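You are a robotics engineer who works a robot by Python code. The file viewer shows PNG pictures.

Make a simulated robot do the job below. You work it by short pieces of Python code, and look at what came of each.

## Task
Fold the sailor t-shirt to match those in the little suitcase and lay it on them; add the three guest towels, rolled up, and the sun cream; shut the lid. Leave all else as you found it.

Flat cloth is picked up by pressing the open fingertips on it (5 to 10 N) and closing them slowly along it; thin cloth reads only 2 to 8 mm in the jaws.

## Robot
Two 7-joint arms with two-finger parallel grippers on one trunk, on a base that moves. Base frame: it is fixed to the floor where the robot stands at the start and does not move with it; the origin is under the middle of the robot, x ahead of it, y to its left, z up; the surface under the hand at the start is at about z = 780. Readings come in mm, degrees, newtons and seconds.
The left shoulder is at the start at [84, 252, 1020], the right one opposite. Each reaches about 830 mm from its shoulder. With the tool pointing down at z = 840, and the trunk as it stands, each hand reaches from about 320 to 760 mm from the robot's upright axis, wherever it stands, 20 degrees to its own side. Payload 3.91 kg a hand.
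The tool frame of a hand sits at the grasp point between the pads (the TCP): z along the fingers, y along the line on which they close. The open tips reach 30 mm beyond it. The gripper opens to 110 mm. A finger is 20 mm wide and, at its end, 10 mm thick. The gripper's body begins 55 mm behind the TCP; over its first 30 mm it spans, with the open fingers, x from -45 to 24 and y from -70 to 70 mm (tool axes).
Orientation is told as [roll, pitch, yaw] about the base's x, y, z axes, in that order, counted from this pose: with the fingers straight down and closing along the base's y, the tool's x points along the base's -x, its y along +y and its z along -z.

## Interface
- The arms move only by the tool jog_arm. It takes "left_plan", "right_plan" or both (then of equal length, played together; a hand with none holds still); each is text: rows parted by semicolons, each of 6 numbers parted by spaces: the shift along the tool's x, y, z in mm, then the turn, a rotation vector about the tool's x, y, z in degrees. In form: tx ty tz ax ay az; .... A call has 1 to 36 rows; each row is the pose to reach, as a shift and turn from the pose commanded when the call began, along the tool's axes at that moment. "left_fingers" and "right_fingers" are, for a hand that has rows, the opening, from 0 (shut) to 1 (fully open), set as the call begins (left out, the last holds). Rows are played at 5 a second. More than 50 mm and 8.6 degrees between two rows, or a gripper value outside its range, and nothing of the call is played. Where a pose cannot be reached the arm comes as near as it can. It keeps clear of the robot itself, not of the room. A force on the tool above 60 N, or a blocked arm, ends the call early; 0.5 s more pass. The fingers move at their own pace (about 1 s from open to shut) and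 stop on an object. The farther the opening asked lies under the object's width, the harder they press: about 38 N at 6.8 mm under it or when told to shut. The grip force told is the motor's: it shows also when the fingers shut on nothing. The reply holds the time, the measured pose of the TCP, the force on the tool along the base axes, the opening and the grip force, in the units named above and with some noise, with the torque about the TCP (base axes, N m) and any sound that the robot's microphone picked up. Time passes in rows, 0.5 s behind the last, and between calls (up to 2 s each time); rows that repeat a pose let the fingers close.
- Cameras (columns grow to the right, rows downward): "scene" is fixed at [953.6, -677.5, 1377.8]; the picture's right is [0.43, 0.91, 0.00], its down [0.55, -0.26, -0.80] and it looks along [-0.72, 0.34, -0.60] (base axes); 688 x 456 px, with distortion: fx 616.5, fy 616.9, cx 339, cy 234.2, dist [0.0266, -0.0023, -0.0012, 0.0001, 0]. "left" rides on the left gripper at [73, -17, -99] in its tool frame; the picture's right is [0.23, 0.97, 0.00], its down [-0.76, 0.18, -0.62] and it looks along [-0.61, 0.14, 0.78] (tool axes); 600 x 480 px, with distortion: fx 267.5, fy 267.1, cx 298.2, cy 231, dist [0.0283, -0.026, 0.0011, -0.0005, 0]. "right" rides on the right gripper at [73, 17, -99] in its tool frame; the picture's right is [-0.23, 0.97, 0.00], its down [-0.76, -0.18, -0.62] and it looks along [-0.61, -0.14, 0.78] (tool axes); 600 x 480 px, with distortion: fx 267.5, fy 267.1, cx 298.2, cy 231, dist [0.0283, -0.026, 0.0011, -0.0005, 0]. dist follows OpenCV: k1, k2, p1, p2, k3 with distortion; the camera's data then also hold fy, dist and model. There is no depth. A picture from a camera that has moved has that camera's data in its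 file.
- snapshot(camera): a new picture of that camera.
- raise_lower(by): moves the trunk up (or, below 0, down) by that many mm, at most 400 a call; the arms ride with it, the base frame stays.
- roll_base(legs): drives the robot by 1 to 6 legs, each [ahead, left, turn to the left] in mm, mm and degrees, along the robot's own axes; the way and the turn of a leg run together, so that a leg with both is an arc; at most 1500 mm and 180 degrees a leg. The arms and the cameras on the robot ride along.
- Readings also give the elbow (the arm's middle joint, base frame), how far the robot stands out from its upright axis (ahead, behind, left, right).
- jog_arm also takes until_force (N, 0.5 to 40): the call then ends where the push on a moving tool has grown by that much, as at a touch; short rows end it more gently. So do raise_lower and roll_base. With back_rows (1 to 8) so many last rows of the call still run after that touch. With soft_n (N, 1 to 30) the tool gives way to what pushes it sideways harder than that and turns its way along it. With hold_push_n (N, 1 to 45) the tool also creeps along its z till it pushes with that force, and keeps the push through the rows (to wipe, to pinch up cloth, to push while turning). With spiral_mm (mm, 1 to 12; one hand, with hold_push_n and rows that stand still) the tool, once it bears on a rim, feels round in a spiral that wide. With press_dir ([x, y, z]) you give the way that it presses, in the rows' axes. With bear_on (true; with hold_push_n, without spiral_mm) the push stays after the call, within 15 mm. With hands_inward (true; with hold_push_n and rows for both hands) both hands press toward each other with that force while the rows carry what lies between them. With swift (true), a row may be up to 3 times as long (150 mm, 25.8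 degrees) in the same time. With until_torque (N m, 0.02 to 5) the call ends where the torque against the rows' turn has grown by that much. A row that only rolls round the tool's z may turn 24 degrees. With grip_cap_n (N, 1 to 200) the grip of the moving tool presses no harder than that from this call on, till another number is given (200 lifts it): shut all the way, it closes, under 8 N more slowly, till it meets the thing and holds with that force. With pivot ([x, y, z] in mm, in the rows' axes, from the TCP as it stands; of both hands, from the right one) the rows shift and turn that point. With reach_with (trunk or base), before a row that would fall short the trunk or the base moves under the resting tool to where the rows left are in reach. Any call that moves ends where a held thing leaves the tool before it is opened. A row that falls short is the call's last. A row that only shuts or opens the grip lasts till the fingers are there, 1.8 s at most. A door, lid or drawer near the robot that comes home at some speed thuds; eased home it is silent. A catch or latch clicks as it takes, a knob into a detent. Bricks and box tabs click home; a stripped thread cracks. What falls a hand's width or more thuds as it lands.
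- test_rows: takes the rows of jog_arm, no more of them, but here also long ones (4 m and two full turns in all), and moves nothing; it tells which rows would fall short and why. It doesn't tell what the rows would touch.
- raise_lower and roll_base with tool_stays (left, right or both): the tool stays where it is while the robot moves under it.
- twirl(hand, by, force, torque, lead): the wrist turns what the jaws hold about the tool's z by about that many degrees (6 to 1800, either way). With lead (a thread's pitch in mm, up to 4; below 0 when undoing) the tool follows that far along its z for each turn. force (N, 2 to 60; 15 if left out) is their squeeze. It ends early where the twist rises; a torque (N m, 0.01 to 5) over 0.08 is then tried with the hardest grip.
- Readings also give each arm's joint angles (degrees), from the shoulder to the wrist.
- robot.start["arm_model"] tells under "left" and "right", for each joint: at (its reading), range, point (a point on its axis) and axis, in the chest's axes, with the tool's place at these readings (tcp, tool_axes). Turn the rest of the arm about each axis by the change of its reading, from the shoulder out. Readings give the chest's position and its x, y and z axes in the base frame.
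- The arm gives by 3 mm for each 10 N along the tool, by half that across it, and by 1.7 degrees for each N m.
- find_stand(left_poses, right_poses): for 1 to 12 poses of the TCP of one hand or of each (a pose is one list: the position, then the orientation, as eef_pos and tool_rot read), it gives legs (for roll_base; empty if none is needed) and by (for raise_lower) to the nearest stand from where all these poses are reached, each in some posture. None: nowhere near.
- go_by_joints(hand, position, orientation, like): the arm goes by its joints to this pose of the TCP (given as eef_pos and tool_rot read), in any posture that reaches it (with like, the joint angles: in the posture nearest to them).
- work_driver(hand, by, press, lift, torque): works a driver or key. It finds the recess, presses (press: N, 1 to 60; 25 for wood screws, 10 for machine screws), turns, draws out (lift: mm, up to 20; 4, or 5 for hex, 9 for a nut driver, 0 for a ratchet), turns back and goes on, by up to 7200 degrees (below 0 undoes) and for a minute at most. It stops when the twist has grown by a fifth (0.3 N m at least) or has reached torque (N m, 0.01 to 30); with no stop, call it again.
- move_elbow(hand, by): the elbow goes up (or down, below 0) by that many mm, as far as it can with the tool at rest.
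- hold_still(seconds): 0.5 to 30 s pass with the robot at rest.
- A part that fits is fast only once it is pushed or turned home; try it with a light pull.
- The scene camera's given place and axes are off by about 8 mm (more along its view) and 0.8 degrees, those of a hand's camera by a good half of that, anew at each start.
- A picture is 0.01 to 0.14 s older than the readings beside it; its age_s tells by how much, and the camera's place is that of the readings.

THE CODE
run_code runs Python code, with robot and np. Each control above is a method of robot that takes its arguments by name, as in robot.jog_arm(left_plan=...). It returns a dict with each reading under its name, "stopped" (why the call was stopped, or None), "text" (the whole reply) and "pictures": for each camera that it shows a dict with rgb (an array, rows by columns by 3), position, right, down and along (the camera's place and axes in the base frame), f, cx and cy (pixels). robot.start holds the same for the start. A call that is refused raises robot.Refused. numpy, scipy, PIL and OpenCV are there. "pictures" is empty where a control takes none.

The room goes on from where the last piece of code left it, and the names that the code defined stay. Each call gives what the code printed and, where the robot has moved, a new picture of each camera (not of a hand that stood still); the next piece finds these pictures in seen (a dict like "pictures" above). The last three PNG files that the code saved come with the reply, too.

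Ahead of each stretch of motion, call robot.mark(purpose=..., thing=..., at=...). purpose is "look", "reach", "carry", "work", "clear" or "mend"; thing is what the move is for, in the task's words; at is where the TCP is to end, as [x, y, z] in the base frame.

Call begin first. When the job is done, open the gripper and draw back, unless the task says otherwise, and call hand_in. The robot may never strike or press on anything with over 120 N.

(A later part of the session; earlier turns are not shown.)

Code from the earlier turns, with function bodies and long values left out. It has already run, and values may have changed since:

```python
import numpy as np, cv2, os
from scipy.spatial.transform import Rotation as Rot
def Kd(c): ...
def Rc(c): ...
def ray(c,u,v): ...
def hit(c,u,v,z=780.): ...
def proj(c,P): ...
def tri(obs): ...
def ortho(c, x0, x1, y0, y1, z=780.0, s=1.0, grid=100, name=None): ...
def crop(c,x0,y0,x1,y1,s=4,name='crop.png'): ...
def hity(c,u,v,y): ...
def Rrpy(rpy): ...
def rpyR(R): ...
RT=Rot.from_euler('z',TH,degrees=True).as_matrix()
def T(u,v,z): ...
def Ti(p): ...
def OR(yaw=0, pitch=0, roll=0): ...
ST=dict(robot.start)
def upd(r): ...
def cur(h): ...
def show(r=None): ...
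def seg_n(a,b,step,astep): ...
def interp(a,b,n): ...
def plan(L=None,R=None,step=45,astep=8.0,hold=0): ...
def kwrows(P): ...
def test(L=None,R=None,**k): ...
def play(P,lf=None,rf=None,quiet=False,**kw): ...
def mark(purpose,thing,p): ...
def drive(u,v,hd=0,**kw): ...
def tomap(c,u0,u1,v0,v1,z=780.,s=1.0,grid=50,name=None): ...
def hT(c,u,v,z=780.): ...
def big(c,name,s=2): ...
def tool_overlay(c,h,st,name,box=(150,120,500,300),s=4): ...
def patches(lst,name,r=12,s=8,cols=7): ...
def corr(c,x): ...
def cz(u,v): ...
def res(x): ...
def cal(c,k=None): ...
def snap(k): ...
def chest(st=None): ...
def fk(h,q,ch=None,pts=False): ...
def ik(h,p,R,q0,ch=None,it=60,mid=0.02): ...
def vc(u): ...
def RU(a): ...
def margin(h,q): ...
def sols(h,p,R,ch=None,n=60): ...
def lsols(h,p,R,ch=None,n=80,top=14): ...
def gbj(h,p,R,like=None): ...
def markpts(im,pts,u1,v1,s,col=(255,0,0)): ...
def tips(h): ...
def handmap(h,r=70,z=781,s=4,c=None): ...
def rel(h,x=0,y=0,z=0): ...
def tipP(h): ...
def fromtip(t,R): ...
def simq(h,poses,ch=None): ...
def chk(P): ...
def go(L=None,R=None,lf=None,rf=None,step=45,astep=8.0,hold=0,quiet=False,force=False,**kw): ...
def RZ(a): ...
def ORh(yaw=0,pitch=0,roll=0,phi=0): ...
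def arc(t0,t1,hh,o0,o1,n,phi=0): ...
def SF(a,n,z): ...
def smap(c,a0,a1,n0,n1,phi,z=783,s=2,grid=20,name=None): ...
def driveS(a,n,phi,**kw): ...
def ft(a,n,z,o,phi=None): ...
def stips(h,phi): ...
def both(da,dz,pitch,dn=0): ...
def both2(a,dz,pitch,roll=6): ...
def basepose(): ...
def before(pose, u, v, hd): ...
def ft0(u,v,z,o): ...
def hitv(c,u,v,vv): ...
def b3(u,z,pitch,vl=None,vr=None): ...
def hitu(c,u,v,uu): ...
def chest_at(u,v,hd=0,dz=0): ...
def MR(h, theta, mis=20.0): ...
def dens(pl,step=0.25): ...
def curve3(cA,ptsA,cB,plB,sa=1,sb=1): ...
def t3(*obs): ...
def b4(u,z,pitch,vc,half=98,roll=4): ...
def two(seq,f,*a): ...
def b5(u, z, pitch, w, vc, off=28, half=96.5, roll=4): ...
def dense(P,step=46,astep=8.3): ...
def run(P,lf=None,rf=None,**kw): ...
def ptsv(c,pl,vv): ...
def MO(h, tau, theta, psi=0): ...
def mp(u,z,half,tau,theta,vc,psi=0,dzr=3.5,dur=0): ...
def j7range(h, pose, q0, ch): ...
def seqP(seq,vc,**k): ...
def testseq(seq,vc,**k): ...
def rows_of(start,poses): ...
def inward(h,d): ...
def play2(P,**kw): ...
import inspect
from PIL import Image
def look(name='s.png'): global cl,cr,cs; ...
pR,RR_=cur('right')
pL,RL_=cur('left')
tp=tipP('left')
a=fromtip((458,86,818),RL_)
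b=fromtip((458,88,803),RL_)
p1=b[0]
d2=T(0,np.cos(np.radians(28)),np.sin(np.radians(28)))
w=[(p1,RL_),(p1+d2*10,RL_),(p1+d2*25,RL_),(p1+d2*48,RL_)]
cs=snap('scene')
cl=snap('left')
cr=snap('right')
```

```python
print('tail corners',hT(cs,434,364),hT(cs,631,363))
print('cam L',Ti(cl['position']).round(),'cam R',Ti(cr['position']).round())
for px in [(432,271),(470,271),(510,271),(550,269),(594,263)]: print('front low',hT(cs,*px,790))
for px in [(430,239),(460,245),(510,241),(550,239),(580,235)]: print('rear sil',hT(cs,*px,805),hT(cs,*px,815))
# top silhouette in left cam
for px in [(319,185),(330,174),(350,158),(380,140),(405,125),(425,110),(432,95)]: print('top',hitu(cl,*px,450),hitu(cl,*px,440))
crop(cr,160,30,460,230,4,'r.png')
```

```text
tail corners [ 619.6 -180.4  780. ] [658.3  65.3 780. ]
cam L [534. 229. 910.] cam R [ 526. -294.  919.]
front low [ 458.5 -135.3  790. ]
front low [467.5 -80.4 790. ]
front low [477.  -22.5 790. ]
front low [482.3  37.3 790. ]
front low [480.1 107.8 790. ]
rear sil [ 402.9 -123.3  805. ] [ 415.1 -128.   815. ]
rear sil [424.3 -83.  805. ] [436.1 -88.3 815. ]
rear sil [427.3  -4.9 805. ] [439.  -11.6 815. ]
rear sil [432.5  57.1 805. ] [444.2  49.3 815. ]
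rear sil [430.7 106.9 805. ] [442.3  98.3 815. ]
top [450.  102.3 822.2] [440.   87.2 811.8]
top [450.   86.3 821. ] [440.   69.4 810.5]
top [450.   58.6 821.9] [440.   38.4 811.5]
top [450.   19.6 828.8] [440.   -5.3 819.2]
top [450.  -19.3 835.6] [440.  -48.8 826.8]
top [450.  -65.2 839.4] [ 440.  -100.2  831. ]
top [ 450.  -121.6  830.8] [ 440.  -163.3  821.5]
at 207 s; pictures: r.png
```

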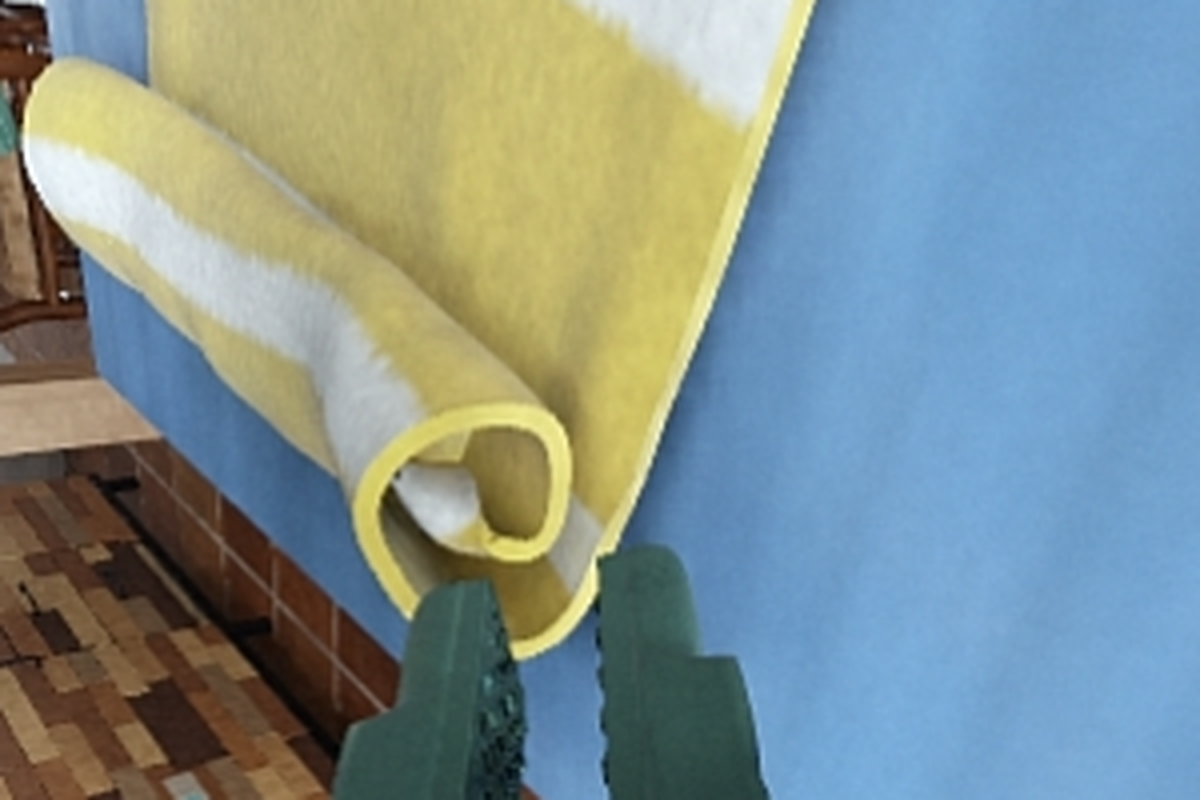

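```python
def FF(dr,pitch):
    return RT@Rot.from_euler('z',dr,degrees=True).as_matrix()@RT.T@OR(180,pitch,0)
for bu,bv in [(-100,-55),(-100,-200),(-60,-130)]:
    ch=chest_at(bu,bv,0)
    print('base',bu,bv)
    for u,v,z in [(455,-18,825),(740,-63,800)]:
        p,R=fromtip((u,v,z),FF(-9,68)); print(' tip',u); lsols('left',p,R,ch,n=40)
print(robot.start['arm_model']['left'] if False else [j['range'] for j in robot.start['arm_model']['left']['joints']] if 'joints' in robot.start['arm_model']['left'] else robot.start['arm_model']['left'])
```

```text
base -100 -55
 tip 455
   [  42  -10  -31  126  -24  -71 -167] m 4 elb [ 49. 121. 702.]
   [  58   11  -47  126  -19  -82 -140] m 17 elb [136. 235. 727.]
   [101  28 -89 126  -1 -90 -94] m 17 elb [266. 322. 898.]
   [ 120   25 -108  126    7  -89  -76] m 17 elb [296. 309. 988.]
   [ 46  -3 -36 126 157  75  21] m 7 elb [ 75. 160. 702.]
   [ 37 -18 -26 126 155  67   3] m 4 elb [ 23.  76. 712.]
   [ 53   5 -42 126 159  79  32] m 4 elb [110. 206. 713.]
   [ 153    3 -140  126 -159   79  145] m 4 elb [ 289.  190. 1158.]
 tip 740
   [  88  -18  -14   45  -21  -35 -156] m 5 elb [254.  87. 857.]
   [  98   -4  -57   45   -2  -39 -126] m 19 elb [287. 148. 889.]
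   [ 110    0  -89   45   13  -37 -103] m 23 elb [306. 164. 939.]
   [ 121   -2 -117   45   25  -33  -84] m 20 elb [314. 154. 986.]
   [ 129   -9 -143   45   35  -28  -65] m 4 elb [ 311.  123. 1022.]
   [ 88 -19 -11  45 157  34  21] m 4 elb [252.  80. 857.]
   [ 116   -1 -105   45 -160   35   88] m 4 elb [312. 161. 967.]
base -100 -200
 tip 455
   [ 37 -10  -3 136   2 -72 168] m 4 elb [ 30. -11. 696.]
   [  40   11  -13  136    1  -72 -168] m 4 elb [ 46. 105. 698.]
   [ 37 -12  -2 136   2 -72 166] m 6 elb [ 29. -23. 699.]
   [  43   20  -19  136    1  -71 -157] m 7 elb [ 58. 154. 714.]
   [  67   49  -51  136    0  -71 -118] m 7 elb [125. 285. 832.]
   [ 115   56 -105  136   -1  -71  -85] m 7 elb [190. 308. 979.]
   [ 147   41 -143  136   -2  -72  -56] m 4 elb [ 236.  252. 1103.]
   [-53 127  62 136  -1 -71 -77] m 7 elb [ 205.  299. 1015.]
   [-30 142  34 136  -2 -72 -51] m 4 elb [ 241.  239. 1118.]
 tip 740
   [ 80 -12   6  63  -2 -41 168] m 4 elb [237. -20. 815.]
   [  82    2  -20   63    5  -40 -168] m 4 elb [248.  50. 817.]
   [ 81 -19  17  63  -4 -40 158] m 4 elb [236. -49. 825.]
   [  85    9  -33   63    8  -40 -155] m 16 elb [256.  84. 832.]
   [ 101   21  -72   63   14  -35 -121] m 43 elb [283. 140. 904.]
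   [ 112   22  -92   63   15  -33 -103] m 45 elb [295. 146. 949.]
   [ 132   13 -136   63   12  -27  -58] m 11 elb [ 312.  106. 1042.]
base -60 -130
 tip 455
   [  36    2  -26  140  -15  -74 -168] m 4 elb [ 59. 114. 690.]
   [ 28 -19 -16 140 -13 -68 168] m 4 elb [ 18.   2. 709.]
   [  49   21  -39  140  -14  -81 -143] m 4 elb [123. 221. 720.]
   [  68   36  -59  140  -10  -86 -119] m 4 elb [193. 295. 794.]
   [ 93  43 -85 140  -5 -88 -98] m 4 elb [252. 322. 886.]
   [ 110   42 -103  140   -2  -89  -84] m 4 elb [282. 318. 950.]
   [ 127   37 -120  140    2  -89  -70] m 4 elb [ 306.  297. 1019.]
   [-62 140  70 140   0 -89 -78] m 4 elb [294. 311. 980.]
 tip 740
   [  75   -9  -15   72   -9  -46 -168] m 4 elb [258.  60. 791.]
   [  90   13  -55   72    2  -47 -129] m 35 elb [305. 167. 847.]
   [112  18 -95  72  11 -45 -95] m 41 elb [341. 196. 951.]
   [ 123   16 -114   72   14  -42  -79] m 32 elb [ 351.  183. 1002.]
   [ 137    5 -142   72   17  -37  -51] m 5 elb [ 354.  131. 1070.]
{'at': [138.67, 6.02, -77.16, 92.87, 105.46, -103.11, 90.64], 'range': [[-66.0, 170.0], [-23.0, 147.0], [-147.0, 147.0], [2.0, 144.0], [-164.0, 164.0], [-115.0, 115.0], [-172.0, 172.0]], 'point': [[20.0, 182.0, 0.0], [20.0, 252.0, 0.0], [85.6, 262.5, 74.6], [235.6, 257.8, 255.2], [242.1, 163.8, 296.2], [214.6, -39.6, 335.0], [245.5, -39.7, 289.5]], 'axis': [[0.0, -1.0, 0.0], [-0.7509, 0.0, 0.6604], [-0.6568, -0.1048, -0.7467], [0.7475, -0.221, -0.6264], [0.1321, 0.9737, -0.1858], [-0.8267, 0.0048, -0.5626], [-0.5626, 0.0011, 0.8267]], 'slides': [False, False, False, False, False, False, False], 'tcp': [321.5, -39.8, 177.9], 'tool_axes': [[-0.8267, -0.0064, -0.5626], [-0.0047, 1.0, -0.0045], [0.5626, -0.0011, -0.8267]]}
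at 207 s; pictures: none, as the robot has not moved
```

```python
ch=chest_at(-100,-55,0)
def handpts(p,R,op=110):
    pts=[(x,y,z) for x in (-45,24) for y in (-70,70) for z in (-55,-85)]+[(x,y,30) for x in (-10,10) for y in (-op/2-10,op/2+10)]+[(90,0,-99),(73,30,-99),(73,-30,-99)]
    return np.array([Ti(p+R@np.array(x,float)) for x in pts])
def jpath(h,q0,q1,ch=None,n=10,op=20):
    for s in np.linspace(0,1,n+1):
        q=np.array(q0)*(1-s)+np.array(q1)*s
        o=fk(h,q,ch,True); pts=handpts(o[0],o[1],op); i=pts[:,2].argmin()
        print(round(s,1),Ti(o[0]).round(),'low',pts[i].round(),'elb',Ti(o[2][3]).round())
p,R=fromtip((420,-13,870),FF(-9,68))
q1,e=ik('left',p,R,np.array([120,25,-108,126,7,-89,-76.]),ch); print(q1.round(),e)
jpath('left',ST['left_joint angles'],q1,ch)
```

```text
[ 124.   26. -104.  135.   13.  -97.  -77.] 0.05567548995966669
0.0 [293. 157. 843.] low [290. 145. 808.] elb [  82.  511. 1061.]
0.1 [276. 157. 819.] low [285. 149. 783.] elb [ 107.  500. 1071.]
0.2 [270. 162. 796.] low [286. 152. 764.] elb [ 134.  487. 1076.]
0.3 [275. 169. 779.] low [265. 181. 745.] elb [ 160.  472. 1079.]
0.4 [291. 172. 769.] low [299. 188. 736.] elb [ 185.  454. 1078.]
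0.5 [315. 165. 766.] low [299. 154. 734.] elb [ 210.  434. 1073.]
0.6 [342. 146. 772.] low [330. 151. 737.] elb [ 232.  413. 1065.]
0.7 [367. 116. 787.] low [364. 113. 749.] elb [ 252.  390. 1055.]
0.8 [386.  76. 810.] low [391.  84. 774.] elb [ 270.  365. 1041.]
0.9 [395.  33. 842.] low [411.  47. 812.] elb [ 284.  339. 1026.]
1.0 [392.  -9. 881.] low [336.  71. 860.] elb [ 296.  312. 1009.]
at 207 s; pictures: none, as the robot has not moved
```

```python
def unwind(h,q1,pfun,n):
    # orientations from the joint-linear path, fingertip places from pfun(s); resampled to even turning
    q0=np.array(ST[h+'_joint angles'],float); S=np.linspace(0,1,121)
    Rs=[fk(h,q0*(1-s)+np.array(q1)*s)[1] for s in S]
    D=cur(h)[1]@Rs[0].T; dv=Rot.from_matrix(D).as_rotvec()
    Rs=[Rot.from_rotvec(dv*(1-s)).as_matrix()@R for s,R in zip(S,Rs)]
    a=np.r_[0,np.cumsum([np.degrees(Rot.from_matrix(Rs[i].T@Rs[i+1]).magnitude()) for i in range(120)])]
    from scipy.spatial.transform import Slerp
    sl=Slerp(a,Rot.from_matrix(Rs)); 
    if n is None: return a[-1]
    return [fromtip(pfun(k/n),sl(min(a[-1],a[-1]*k/n)).as_matrix()) for k in range(1,n+1)]
def pl(pts,S):
    pts=np.array(pts,float); return lambda s: np.array([np.interp(s,S,pts[:,i]) for i in range(3)])
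pL1=before(fromtip((430,-14,868),FF(-9,68)),-100,-55,0)
qL1,e=ik('left',*pL1,np.array([120,25,-108,126,7,-89,-76.])); print(qL1.round(),e)
pR1=fromtip((500,-330,900),OR(90,0,0)); lsols('right',*pR1,n=40)
print(unwind('left',qL1,None,None))
```

```text
[ 124.   26. -104.  133.   13.  -95.  -77.] 0.03076291004943535
   [142  60 -92 121 104 -96 -28] m 18 elb [ 331. -585. 1079.]
   [ 156   59 -109  121  108  -89  -30] m 13 elb [ 321. -581. 1117.]
   [ 156   59 -109  121  -72   89  150] m 13 elb [ 320. -581. 1117.]
   [ -3 129  45 121 116 -75 -36] m 18 elb [ 302. -557. 1187.]
   [ 10 143  24 121 129 -60 -47] m 4 elb [ 285. -502. 1260.]
   [-62 123 117 121 -82 110 155] m 4 elb [ 350. -577. 1012.]
   [  7 138  29 121 -55  64 137] m 8 elb [ 289. -522. 1240.]
361.17738910253814
at 207 s; pictures: none, as the robot has not moved
```

```python
pR1=fromtip((480,-320,930),OR(90,0,0))
qR1,e=ik('right',*pR1,np.array([142,60,-92,121,104,-96,-28.])); print(qR1.round(),e,unwind('right',qR1,None,None))
n=24
tl=Ti(pL1[0]+pL1[1][:,2]*30)
PL=unwind('left',qL1,pl([tipP('left'),(480,130,880),(540,70,905),(580,10,890),tl],[0,.15,.5,.8,1]),n)
PR=unwind('right',qR1,pl([tipP('right'),(462,-225,885),(472,-280,920),(480,-320,930)],[0,.15,.55,1]),n)
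P={'left':PL,'right':PR}
print(robot.test_rows(**kwrows(P))['text'][:900])
for h in P:
    print(h,[int(handpts(*x,20)[:,2].min()) for x in P[h]])
    for s in simq(h,P[h])[::4]: print('  ',s)
```

```text
[145.  60. -90. 124. 109. -99. -24.] 0.009222886253849502 249.61031375677604
every row is in reach
left [823, 840, 857, 871, 876, 882, 884, 887, 890, 895, 899, 903, 900, 896, 892, 889, 885, 881, 877, 871, 867, 863, 860, 858]
   ([161, 72, -139, 126, 141, -44, 165], np.float64(0.0), [261.0, 503.0, 1075.0], [474.0, 299.0, 981.0])
   ([161, 57, -126, 118, 135, -60, 127], np.float64(0.0), [321.0, 460.0, 1126.0], [524.0, 234.0, 1069.0])
   ([158, 43, -116, 113, 123, -70, 85], np.float64(0.0), [375.0, 399.0, 1155.0], [541.0, 142.0, 1109.0])
   ([157, 32, -111, 112, 108, -76, 43], np.float64(0.0), [406.0, 344.0, 1171.0], [521.0, 63.0, 1122.0])
   ([157, 24, -112, 118, 88, -75, 5], np.float64(0.0), [421.0, 301.0, 1182.0], [475.0, 11.0, 1093.0])
   ([160, 16, -122, 128, 57, -71, -24], np.float64(0.0), [425.0, 261.0, 1198.0], [422.0, 2.0, 1029.0])
right [834, 847, 861, 871, 876, 882, 888, 894, 896, 898, 901, 904, 907, 909, 911, 913, 915, 917, 919, 921, 923, 925, 927, 929]
   ([163, 65, -143, 130, 149, -33, 167], np.float64(0.0), [287.0, -604.0, 1102.0], [466.0, -382.0, 984.0])
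   ([162, 67, -131, 123, 145, -53, 134], np.float64(0.0), [282.0, -608.0, 1098.0], [496.0, -395.0, 1036.0])
   ([159, 65, -123, 118, 141, -66, 99], np.float64(0.0), [291.0, -603.0, 1101.0], [516.0, -394.0, 1069.0])
   ([158, 63, -116, 116, 136, -76, 65], np.float64(0.0), [299.0, -597.0, 1107.0], [523.0, -385.0, 1105.0])
   ([157, 62, -111, 117, 128, -83, 31], np.float64(0.0), [307.0, -591.0, 1113.0], [517.0, -364.0, 1128.0])
   ([157, 60, -106, 120, 119, -89, -2], np.float64(0.0), [313.0, -585.0, 1119.0], [499.0, -340.0, 1144.0])
at 207 s; pictures: scene
```

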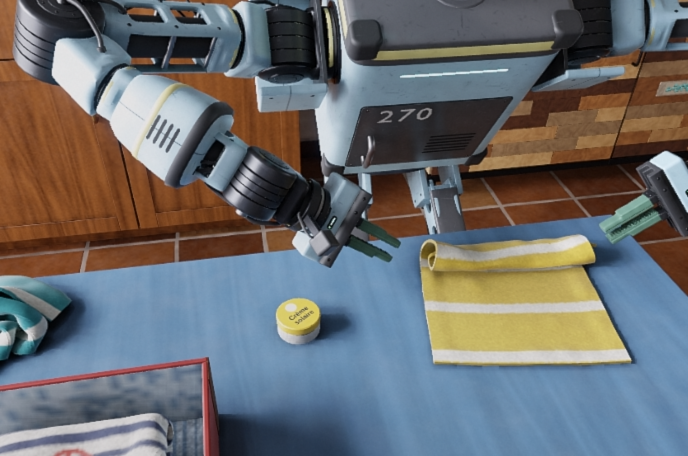

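```python
mark('reach','yellow guest towel',fromtip((430,-14,868),FF(-9,68))[0])
r=play2(P,swift=True)
```

```text
| left joints allow a turn about the tool's z of: [150.0, -340.0]
  | right joints allow a turn about the tool's z of: [200.0, -150.0]
l uvz [567.1 -11.8 879. ] zaxis [ 0.92 -0.14 -0.37] yaxis [-0.16 -0.99 -0.  ] F [ 2.2 -0.   1.4] open 10.2 gf 0.0 q [147, 16, -125, 133, 22, -87, -53] elb [ 458.  258. 1129.]
r uvz [ 480.4 -319.3  960.4] zaxis [ 0.   -0.01 -1.  ] yaxis [-1.   -0.01 -0.  ] F [ 0.1  0.1 -0.1] open 12.2 gf 0.0 q [146, 59, -91, 124, 109, -99, -25] elb [ 330. -582. 1095.]
t 212.5 base uv [ 64. -55.] hd -0.2 chest [ 132.  -59. 1034.] travel [-282.0, 232.0] out [530.0, 320.0, 390.0, 580.0]
at 212 s; pictures: scene, right, left
```

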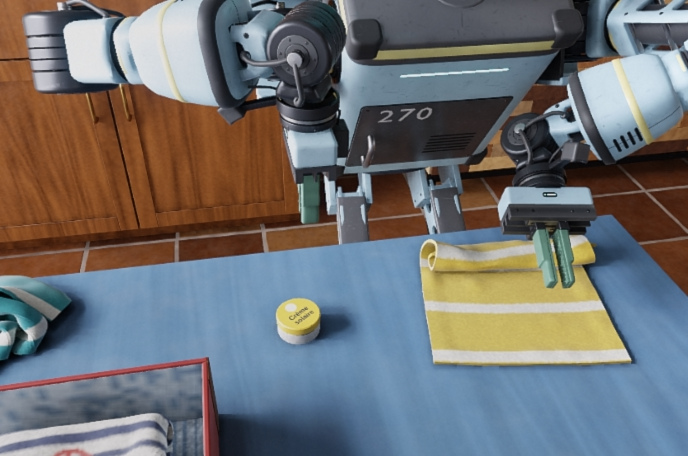

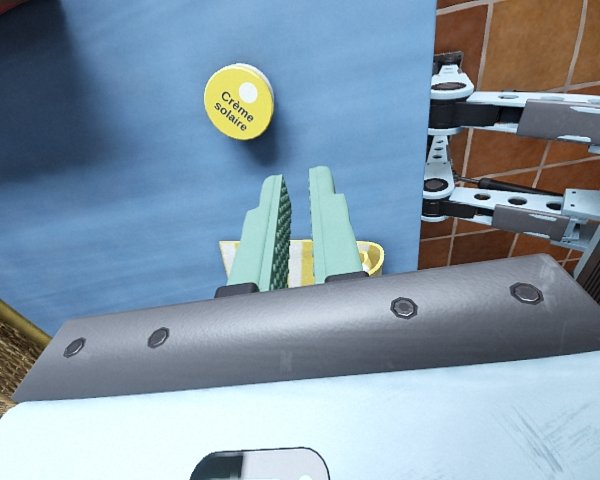

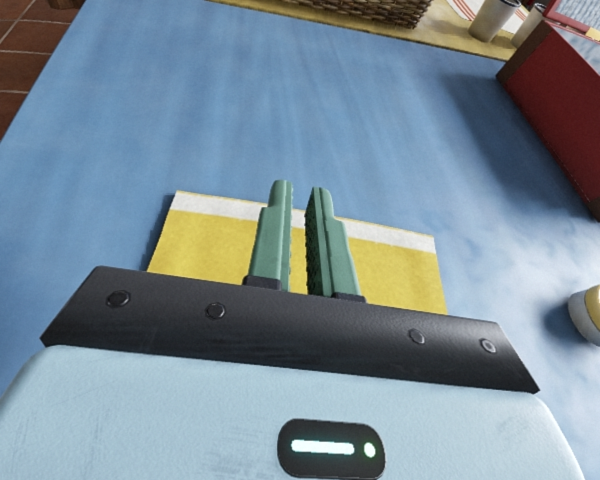

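```python
cRs=snap('right')
drive(-100,-55,0)
cs=snap('scene'); cl=snap('left'); cr=snap('right')
crop(cl,60,100,560,320,2.6,'l.png')
print(tipP('left'))
```

```text
l uvz [401.9 -10.  878.8] zaxis [ 0.92 -0.14 -0.37] yaxis [-0.15 -0.99  0.  ] F [1.7 0.1 1.4] open 10.2 gf 0.0 q [147, 16, -125, 133, 22, -87, -53] elb [ 292.  260. 1129.]
r uvz [ 316.2 -318.3  960.2] zaxis [ 0.   -0.01 -1.  ] yaxis [-1.   -0.01  0.  ] F [-0.1 -0.  -0.4] open 12.2 gf 0.1 q [146, 59, -91, 124, 109, -99, -25] elb [ 166. -582. 1094.]
t 214.4 base uv [-103.  -61.] hd 0.3 chest [ -34.  -59. 1034.] travel [-282.0, 232.0] out [530.0, 320.0, 390.0, 590.0]
[429.3974122  -14.19411373 867.5618022 ]
at 214 s; pictures: scene, right, left, l.png
```

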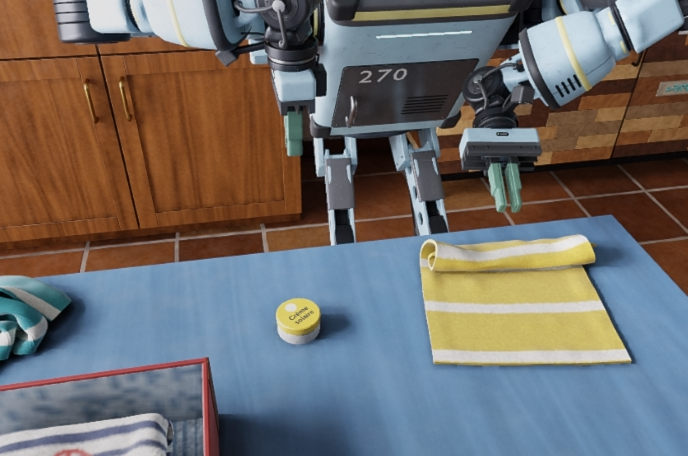

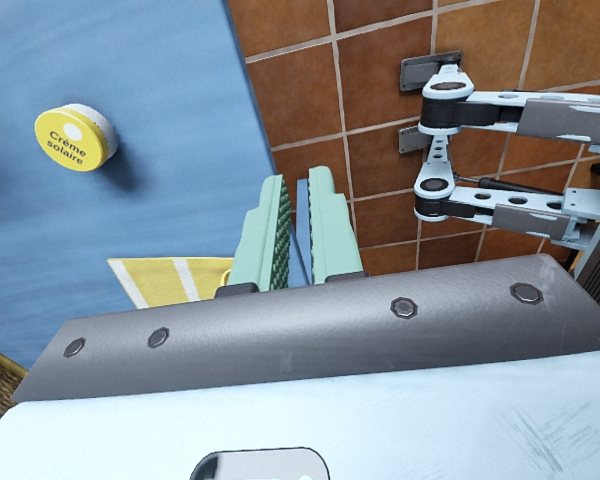

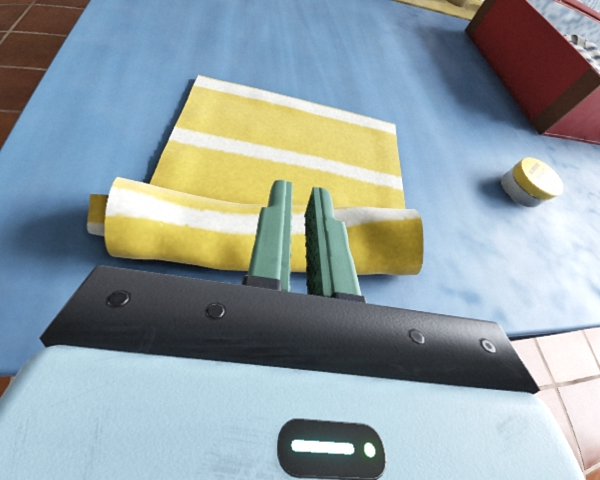

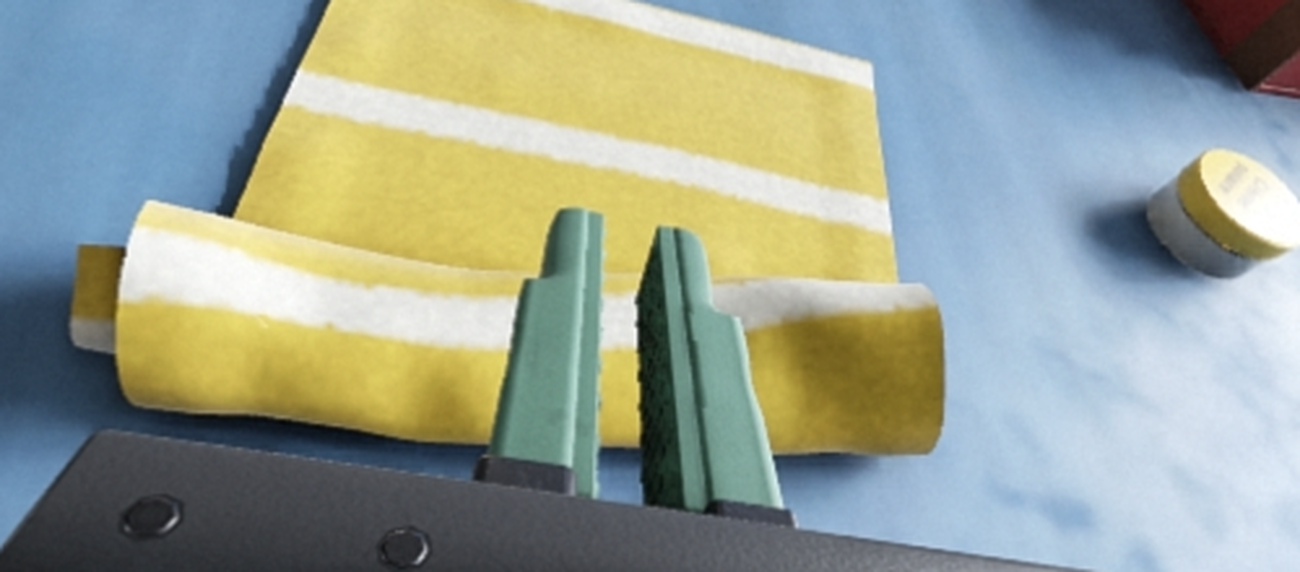

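```python
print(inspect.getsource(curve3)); 
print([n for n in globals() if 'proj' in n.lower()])
def proj2(c,p):
    d=T(*p)-np.array(c['position']); x=d@np.array(c['right'])/(d@np.array(c['along'])); y=d@np.array(c['down'])/(d@np.array(c['along']))
    return c['cx']+c['f']*x, c['cy']+c['f']*y
def sect(v,cams,u0=400,u1=520,z0=775,z1=845,s=4):
    # the colours that each camera sees along the plane v=const
    out=[]
    U,Z=np.meshgrid(np.arange(u0,u1,1/s),np.arange(z1,z0,-1/s))
    Pb=np.stack([U,np.full_like(U,v),Z],-1)@RT.T
    for c in cams:
        d=Pb-np.array(c['position']); a=d@np.array(c['along']); x=d@np.array(c['right'])/a; y=d@np.array(c['down'])/a
        k=c.get('dist',[0]*5); r2=x*x+y*y; f=1+k[0]*r2+k[1]*r2*r2
        out.append(cv2.remap(c['rgb'],(c['cx']+c['f']*x*f).astype('f4'),(c['cy']+c.get('fy',c['f'])*y*f).astype('f4'),cv2.INTER_LINEAR).astype(float))
    im=np.ascontiguousarray(np.mean(out,0).astype('u1'))
    for u in range(int(np.ceil(u0/20))*20,int(u1),20): cv2.line(im,(int((u-u0)*s),0),(int((u-u0)*s),im.shape[0]),(0,0,0),1); cv2.putText(im,str(u),(int((u-u0)*s)+2,12),0,0.4,(200,0,0),1)
    for z in range(780,int(z1),20): cv2.line(im,(0,int((z1-z)*s)),(im.shape[1],int((z1-z)*s)),(0,0,0),1); cv2.putText(im,str(z),(2,int((z1-z)*s)-2),0,0.4,(200,0,0),1)
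    cv2.putText(im,'v=%d'%v,(im.shape[1]-70,30),0,0.5,(0,0,200),2)
    return im
import cv2
ims=[sect(v,[cs,cl]) for v in (85,45,20,-75,-95,-120)]
Image.fromarray(np.vstack([np.hstack(ims[:3]),np.hstack(ims[3:])])).save('sect.png')
tomap(cl,380,700,-220,160,800,2.5,50,'m.png')
```

```text
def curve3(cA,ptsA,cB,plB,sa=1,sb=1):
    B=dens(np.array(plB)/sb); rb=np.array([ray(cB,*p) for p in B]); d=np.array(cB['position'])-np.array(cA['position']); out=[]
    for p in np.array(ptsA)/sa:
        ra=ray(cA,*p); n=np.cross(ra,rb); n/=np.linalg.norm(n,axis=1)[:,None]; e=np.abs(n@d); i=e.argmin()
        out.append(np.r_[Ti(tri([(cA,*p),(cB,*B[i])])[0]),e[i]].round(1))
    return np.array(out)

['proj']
at 214 s; pictures: sect.png, m.png
```

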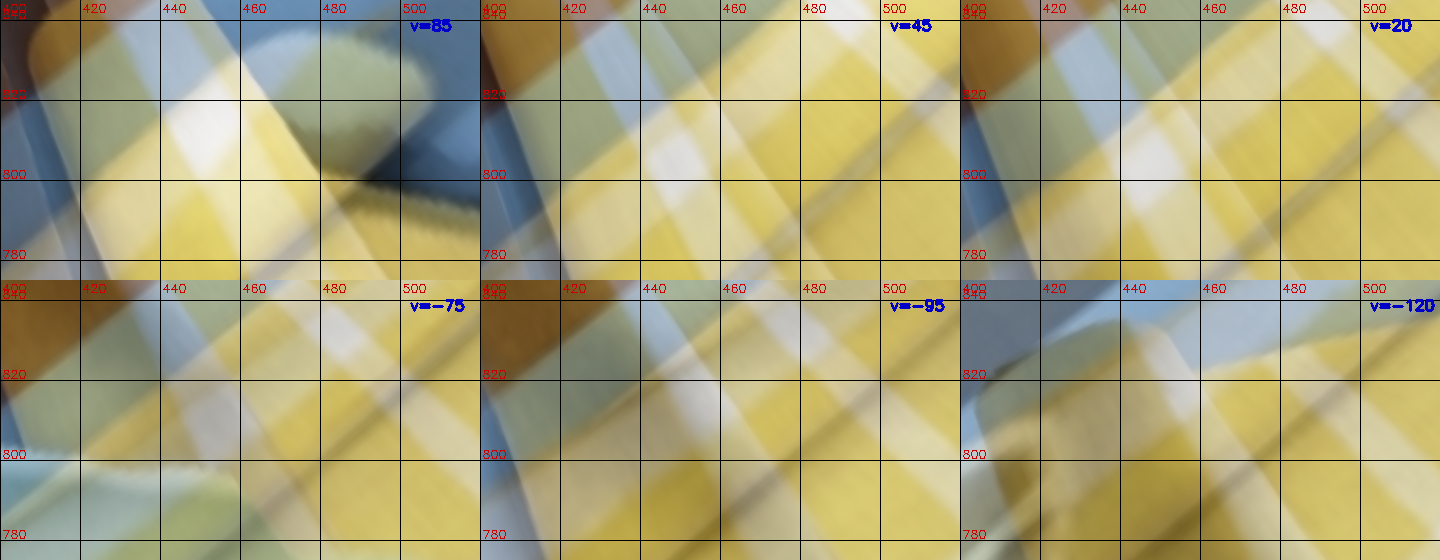

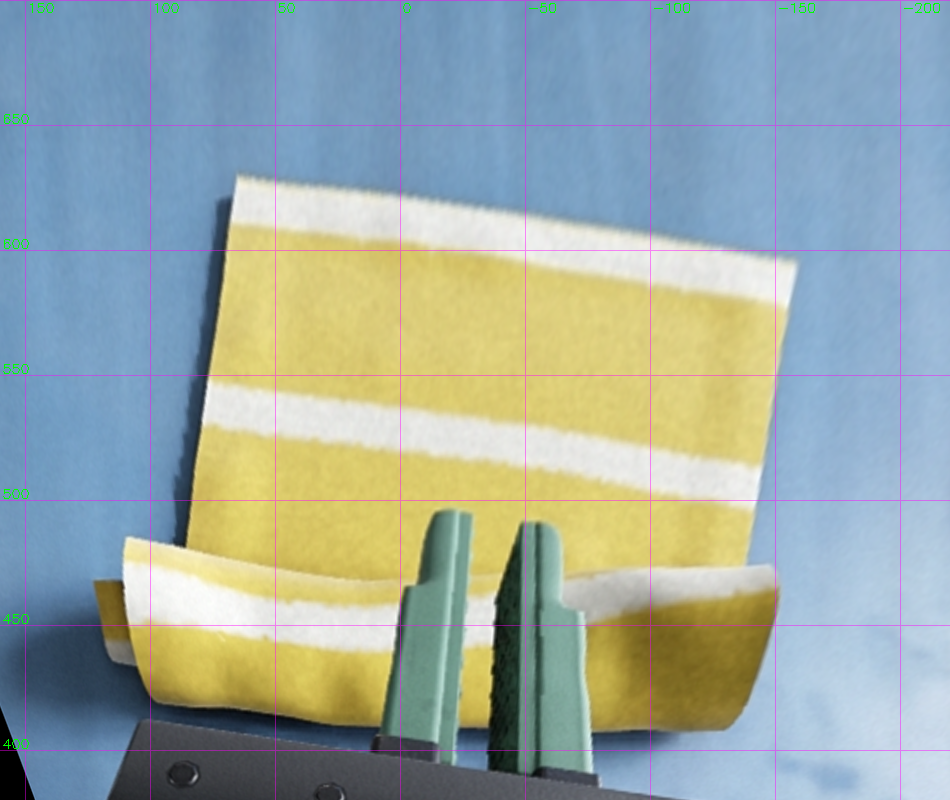

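```python
def along(o,dr,s,z,pitch=66):
    a=np.radians(dr); return fromtip((o[0]+s*np.cos(a),o[1]+s*np.sin(a),z),FF(dr,pitch))
o=(436,-16); dr=-9
path=[(-2,845),(-2,825),(0,812),(3,807),(17,806),(32,806),(47,806),(62,806),(77,803),(92,800),(107,798),(120,797)]
W=[along(o,dr,s,z) for s,z in path]
print([int(handpts(*x,90)[:,2].min()) for x in W])
mark('work','yellow guest towel',W[-1][0])
r=run({'left':W},lf=0.82)
cs=snap('scene'); cl=snap('left')
crop(cl,60,60,560,320,2.6,'l.png'); crop(cs,378,190,688,400,4,'s.png')
```

```text
[835, 815, 802, 797, 796, 796, 796, 796, 793, 790, 788, 787]
  | left joints allow a turn about the tool's z of: [130.0, -320.0]
l uvz [526.5 -30.4 811.6] zaxis [ 0.9  -0.15 -0.41] yaxis [-0.16 -0.99  0.  ] F [-0.1  0.4  5.3] open 90.1 gf 0.2 q [135, 13, -126, 104, 16, -66, -60] elb [ 309.  247. 1064.]
r uvz [ 315.3 -318.1  960.4] zaxis [ 0.   -0.01 -1.  ] yaxis [-1.   -0.01 -0.  ] F [ 0.1 -0.2 -0.1] open 12.2 gf 0.1 q [146, 59, -91, 124, 109, -99, -25] elb [ 165. -581. 1095.]
t 217.2 base uv [-103.  -61.] hd 0.3 chest [ -34.  -59. 1034.] travel [-282.0, 232.0] out [660.0, 320.0, 370.0, 590.0]
at 217 s; pictures: scene, left, l.png, s.png
```

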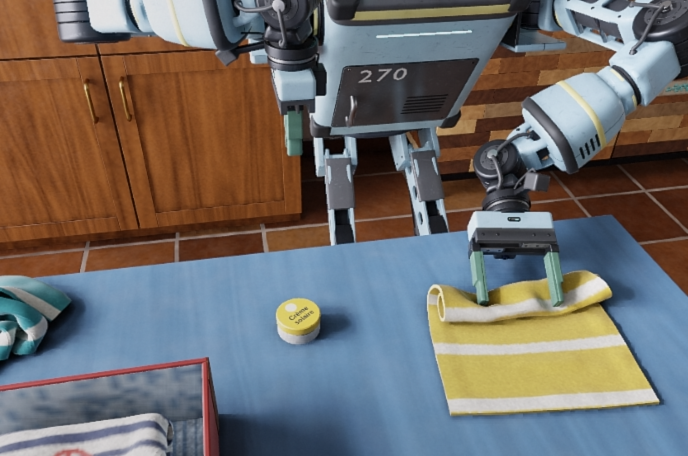

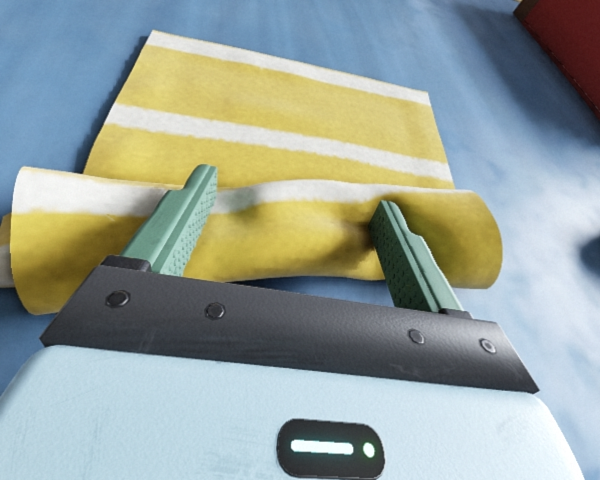

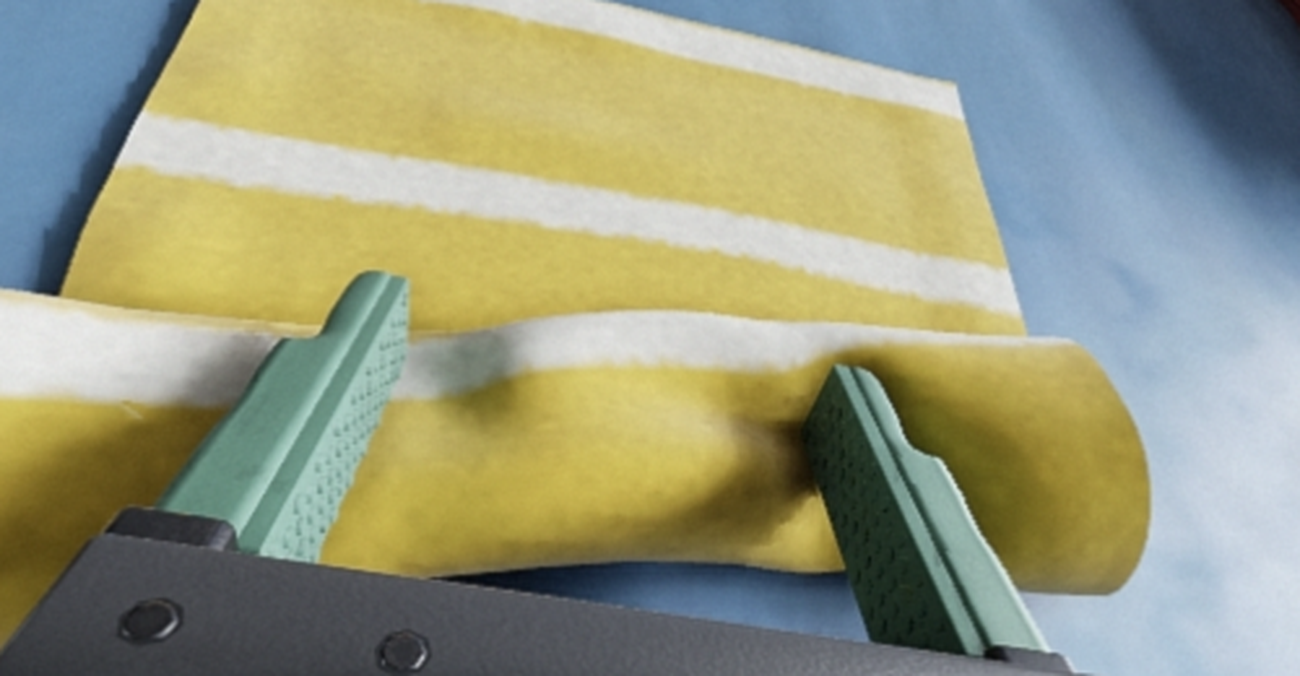

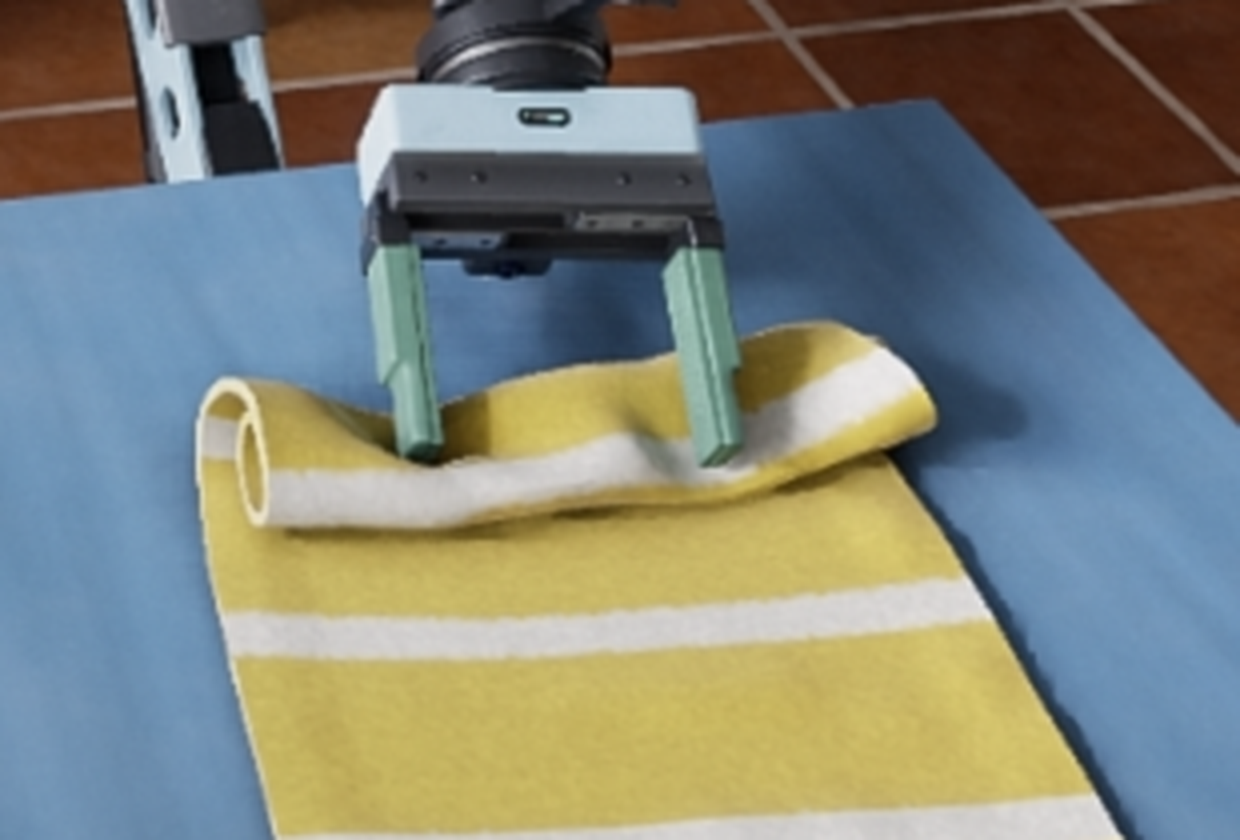

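```python
tomap(cl,440,760,-230,150,800,2.5,50,'m.png')
tomap(cs,440,760,-230,150,800,2.5,50,'m2.png')
print('tail',hT(cs,451,415),hT(cs,659,403))
for th in (120,-160):
  for (u,z,tau) in [(540,800,40),(540,930,10)]:
    a,b=mp(u,z,100,tau,th,-40)
    print(th,u,z,tau)
    for h,x,q0 in (('left',a,[125,40,-100,80,140,-60,20-th]),('right',b,[125,40,-100,80,140,-60,20-th])):
        q,e=ik(h,*x,np.clip(np.array(q0,float),-168,168)); print('  ',h,q.round(),round(e,1),handpts(*x,60)[:,2].min().round())
```

```text
tail [ 696.2 -183.3  780. ] [719.7  64.6 780. ]
120 540 800 40
   left [ 121.   35.  -98.   68.  141.  -59. -107.] 0.1 778.0
   right [ 121.   33.  -99.   69.  140.  -55. -104.] 0.0 782.0
120 540 930 10
   left [ 113.   40.  -80.   67.  160.  -64. -116.] 0.3 875.0
   right [ 114.   38.  -81.   69.  160.  -59. -114.] 0.1 879.0
-160 540 800 40
   left [ 126.   34. -109.   67.  150.  -56.  168.] 0.1 769.0
   right [ 130.   30. -115.   69.  156.  -51.  168.] 0.0 772.0
-160 540 930 10
   left [113.  40. -80.  67. 160. -64. 164.] 0.0 865.0
   right [114.  38. -81.  69. 160. -59. 166.] 0.0 868.0
at 217 s; pictures: m.png, m2.png
```

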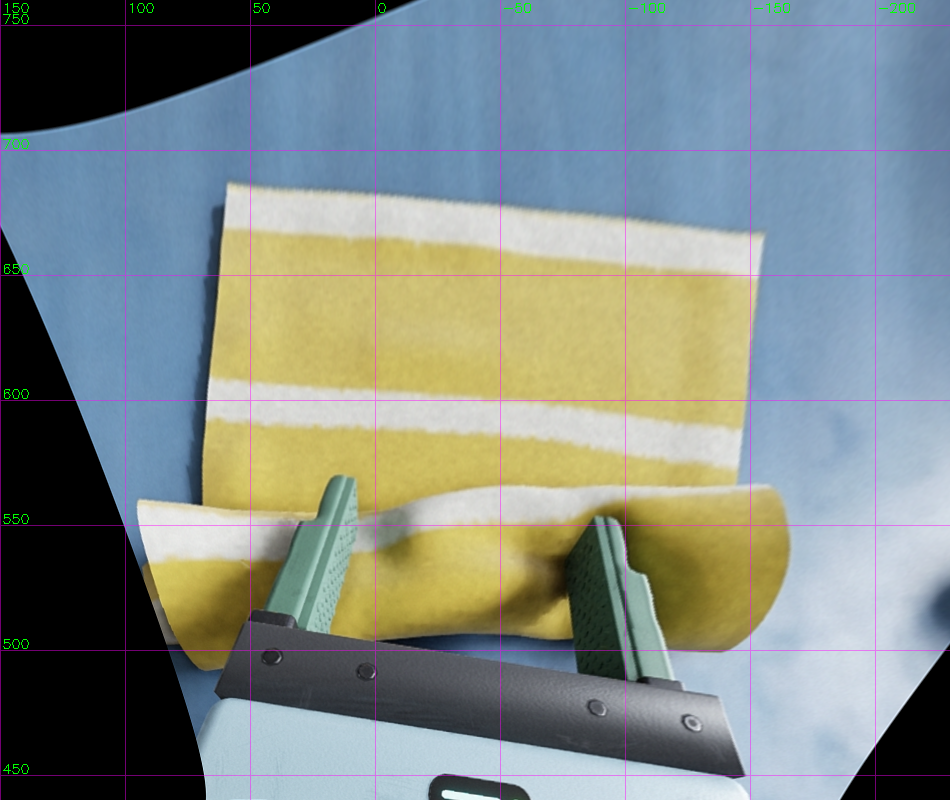

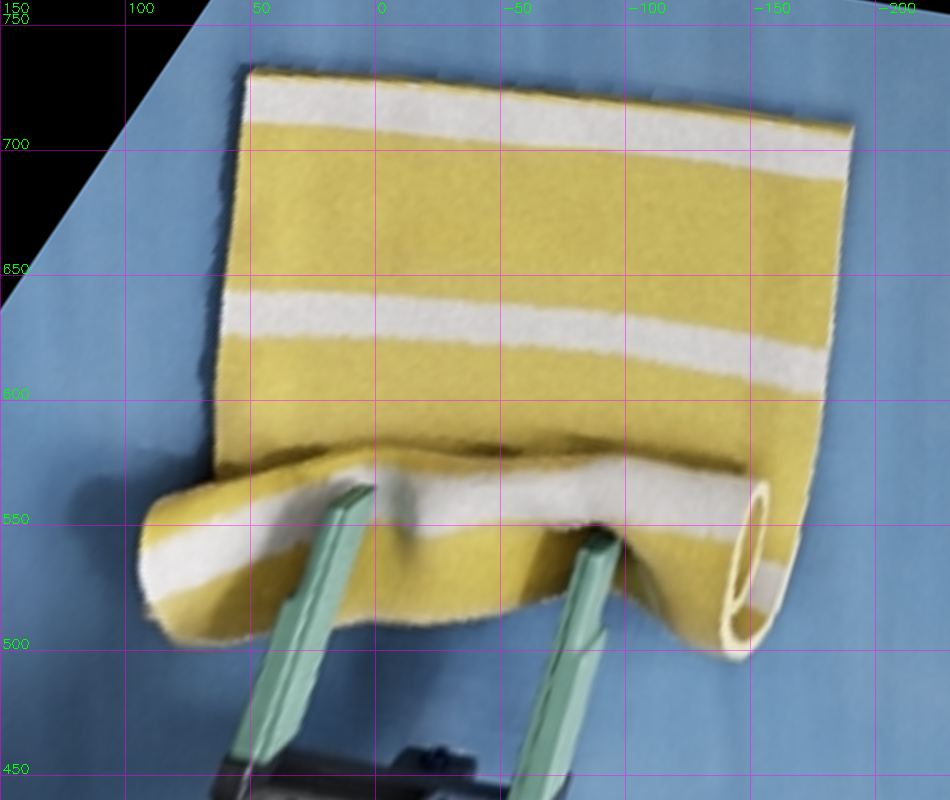

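```python
for th,u,z,tau in [(290,530,830,24),(290,530,797,22),(200,540,930,5),(30,560,930,5),(25,520,803,38)]:
    a,b=mp(u,z,100,tau,th,-37)
    print(th,u,z,tau)
    for h,x in (('left',a),('right',b)):
        q,e=ik(h,*x,np.clip(np.array([115,38,-90,68,-30,60,200-th],float),-168,168)); print('  ',h,q.round(),round(e,1),handpts(*x,20)[:,2].min().round(),Ti(fk(h,q,None,True)[2][3]).round())
a,b=mp(528,845,150,24,290,-37)
qa,_=ik('left',*a,np.array([115,38,-90,68,-30,60,-90.])); qb,_=ik('right',*b,np.array([115,38,-90,68,-30,60,-90.]))
print(qa.round(),qb.round())
jpath('left',ST['left_joint angles'],qa,op=90); jpath('right',ST['right_joint angles'],qb,op=90)
print(unwind('left',qa,None,None),unwind('right',qb,None,None))
```

```text
290 530 830 24
   left [ 112.   40.  -86.   69.  -31.   61. -105.] 0.0 804.0 [249. 384. 964.]
   right [ 112.   37.  -87.   71.  -32.   56. -102.] 0.0 808.0 [ 262. -485.  965.]
290 530 797 22
   left [ 107.   38.  -85.   65.  -29.   61. -110.] 0.0 767.0 [248. 377. 942.]
   right [ 108.   35.  -85.   68.  -31.   56. -107.] 0.1 771.0 [ 260. -479.  942.]
200 540 930 5
   left [109.  39. -75.  66. -18.  66. -18.] 0.0 857.0 [249. 383. 958.]
   right [110.  37. -76.  68. -19.  60. -17.] 0.0 860.0 [ 260. -486.  957.]
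30 560 930 5
   left [111.  35. -76.  58. -18.  69. 151.] 0.0 865.0 [262. 363. 961.]
   right [111.  33. -76.  61. -19.  64. 152.] 0.0 869.0 [ 272. -467.  960.]
25 520 803 38
   left [121.  40. -99.  74. -38.  56. 168.] 0.0 785.0 [ 255.  383. 1000.]
   right [ 126.   35. -107.   75.  -32.   50.  168.] 0.0 789.0 [ 273. -477. 1021.]
[ 113.   44.  -85.   67.  -30.   67. -107.] [ 113.   42.  -86.   71.  -31.   61. -103.]
0.0 [526. -31. 812.] low [558.  20. 790.] elb [ 308.  247. 1064.]
0.1 [542. -54. 820.] low [582. -11. 796.] elb [ 307.  264. 1053.]
0.2 [555. -69. 833.] low [529.  24. 807.] elb [ 303.  280. 1042.]
0.3 [565. -74. 848.] low [555.  21. 820.] elb [ 299.  296. 1031.]
0.4 [572. -69. 862.] low [579.  27. 833.] elb [ 293.  313. 1020.]
0.5 [574. -54. 873.] low [481. -37. 844.] elb [ 286.  329. 1010.]
0.6 [574. -30. 879.] low [486.   1. 844.] elb [ 278.  345. 1001.]
0.7 [569.   2. 880.] low [489.  47. 840.] elb [269. 360. 993.]
0.8 [560.  42. 875.] low [489.  99. 834.] elb [259. 375. 985.]
0.9 [547.  88. 867.] low [486. 156. 826.] elb [248. 390. 978.]
1.0 [528. 140. 857.] low [478. 218. 819.] elb [235. 404. 972.]
0.0 [ 315. -318.  961.] low [ 260. -308.  931.] elb [ 165. -581. 1095.]
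0.1 [ 400. -293.  962.] low [ 357. -301.  916.] elb [ 177. -575. 1087.]
0.2 [ 478. -277.  980.] low [ 454. -286.  922.] elb [ 188. -569. 1078.]
0.3 [ 542. -268. 1008.] low [ 540. -278.  945.] elb [ 198. -562. 1068.]
0.4 [ 586. -259. 1037.] low [ 597. -256.  974.] elb [ 208. -555. 1057.]
0.5 [ 609. -246. 1057.] low [ 552. -275.  980.] elb [ 217. -548. 1045.]
0.6 [ 613. -229. 1061.] low [ 565. -299.  977.] elb [ 225. -541. 1032.]
0.7 [ 603. -211. 1041.] low [ 593. -303.  967.] elb [ 232. -534. 1019.]
0.8 [ 584. -197.  998.] low [ 622. -276.  950.] elb [ 238. -526. 1004.]
0.9 [ 558. -196.  934.] low [ 486. -247.  887.] elb [ 243. -518.  989.]
1.0 [ 528. -214.  861.] low [ 478. -292.  823.] elb [ 247. -510.  973.]
94.33770792955694 217.64669709874508
at 217 s; pictures: none, as the robot has not moved
```

```python
a,b=mp(530,838,150,24,280,-37)
qa,_=ik('left',*a,np.array([115,38,-90,68,-30,60,-90.])); qb,_=ik('right',*b,np.array([115,38,-90,68,-30,60,-90.]))
mark('reach','yellow guest towel',a[0])
pL,RL_=cur('left'); pR,RR_=cur('right')
play2({'left':[(pL+T(0,0,12),RL_),(pL+T(0,3,30),RL_),(pL+T(0,8,50),RL_)],'right':[(pR+T(6,0,0),RR_),(pR+T(16,2,0),RR_),(pR+T(30,5,0),RR_)]},lf=0.78,rf=0.78,quiet=True)
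gbj('left',*a,qa)
mark('reach','yellow guest towel',b[0])
gbj('right',*b,qb)
cs=snap('scene'); cl=snap('left'); cr=snap('right')
ims=[sect(v,[cs,cl,cr],470,590) for v in (85,60,30,-100,-125,-150)]
Image.fromarray(np.vstack([np.hstack(ims[:3]),np.hstack(ims[3:])])).save('sect.png')
crop(cs,378,190,688,400,4,'s.png')
```

```text
| left joints allow a turn about the tool's z of: [130.0, -330.0]
  | right joints allow a turn about the tool's z of: [200.0, -140.0]
l uvz [529.9 139.7 850.4] zaxis [ 0.   -0.91 -0.41] yaxis [-0.98  0.07 -0.16] F [1.  0.9 0.6] open 84.0 gf 0.1 q [111, 44, -83, 66, -31, 67, -96] elb [236. 402. 965.]
r uvz [ 346.7 -313.6  960.4] zaxis [ 0. -0. -1.] yaxis [-1.   -0.01 -0.  ] F [0. 0. 0.] open 85.3 gf 0.0 q [145, 56, -91, 117, 107, -99, -28] elb [ 184. -569. 1095.]
t 223.6 base uv [-103.  -61.] hd 0.3 chest [ -34.  -59. 1034.] travel [-282.0, 232.0] out [690.0, 320.0, 520.0, 570.0]
l uvz [529.9 139.9 850.4] zaxis [ 0.   -0.91 -0.41] yaxis [-0.98  0.07 -0.16] F [1.1 1.  0.7] open 84.0 gf 0.1 q [111, 44, -83, 66, -31, 67, -96] elb [236. 402. 965.]
r uvz [ 529.3 -213.9  853.5] zaxis [ 0.    0.91 -0.41] yaxis [0.99 0.07 0.16] F [-0.2 -0.4  0.5] open 85.3 gf 0.1 q [114, 42, -87, 70, -30, 61, -94] elb [ 248. -508.  972.]
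t 228.4 base uv [-103.  -61.] hd 0.3 chest [ -34.  -59. 1033.] travel [-282.0, 232.0] out [690.0, 320.0, 530.0, 520.0]
at 228 s; pictures: scene, right, left, sect.png, s.png
```

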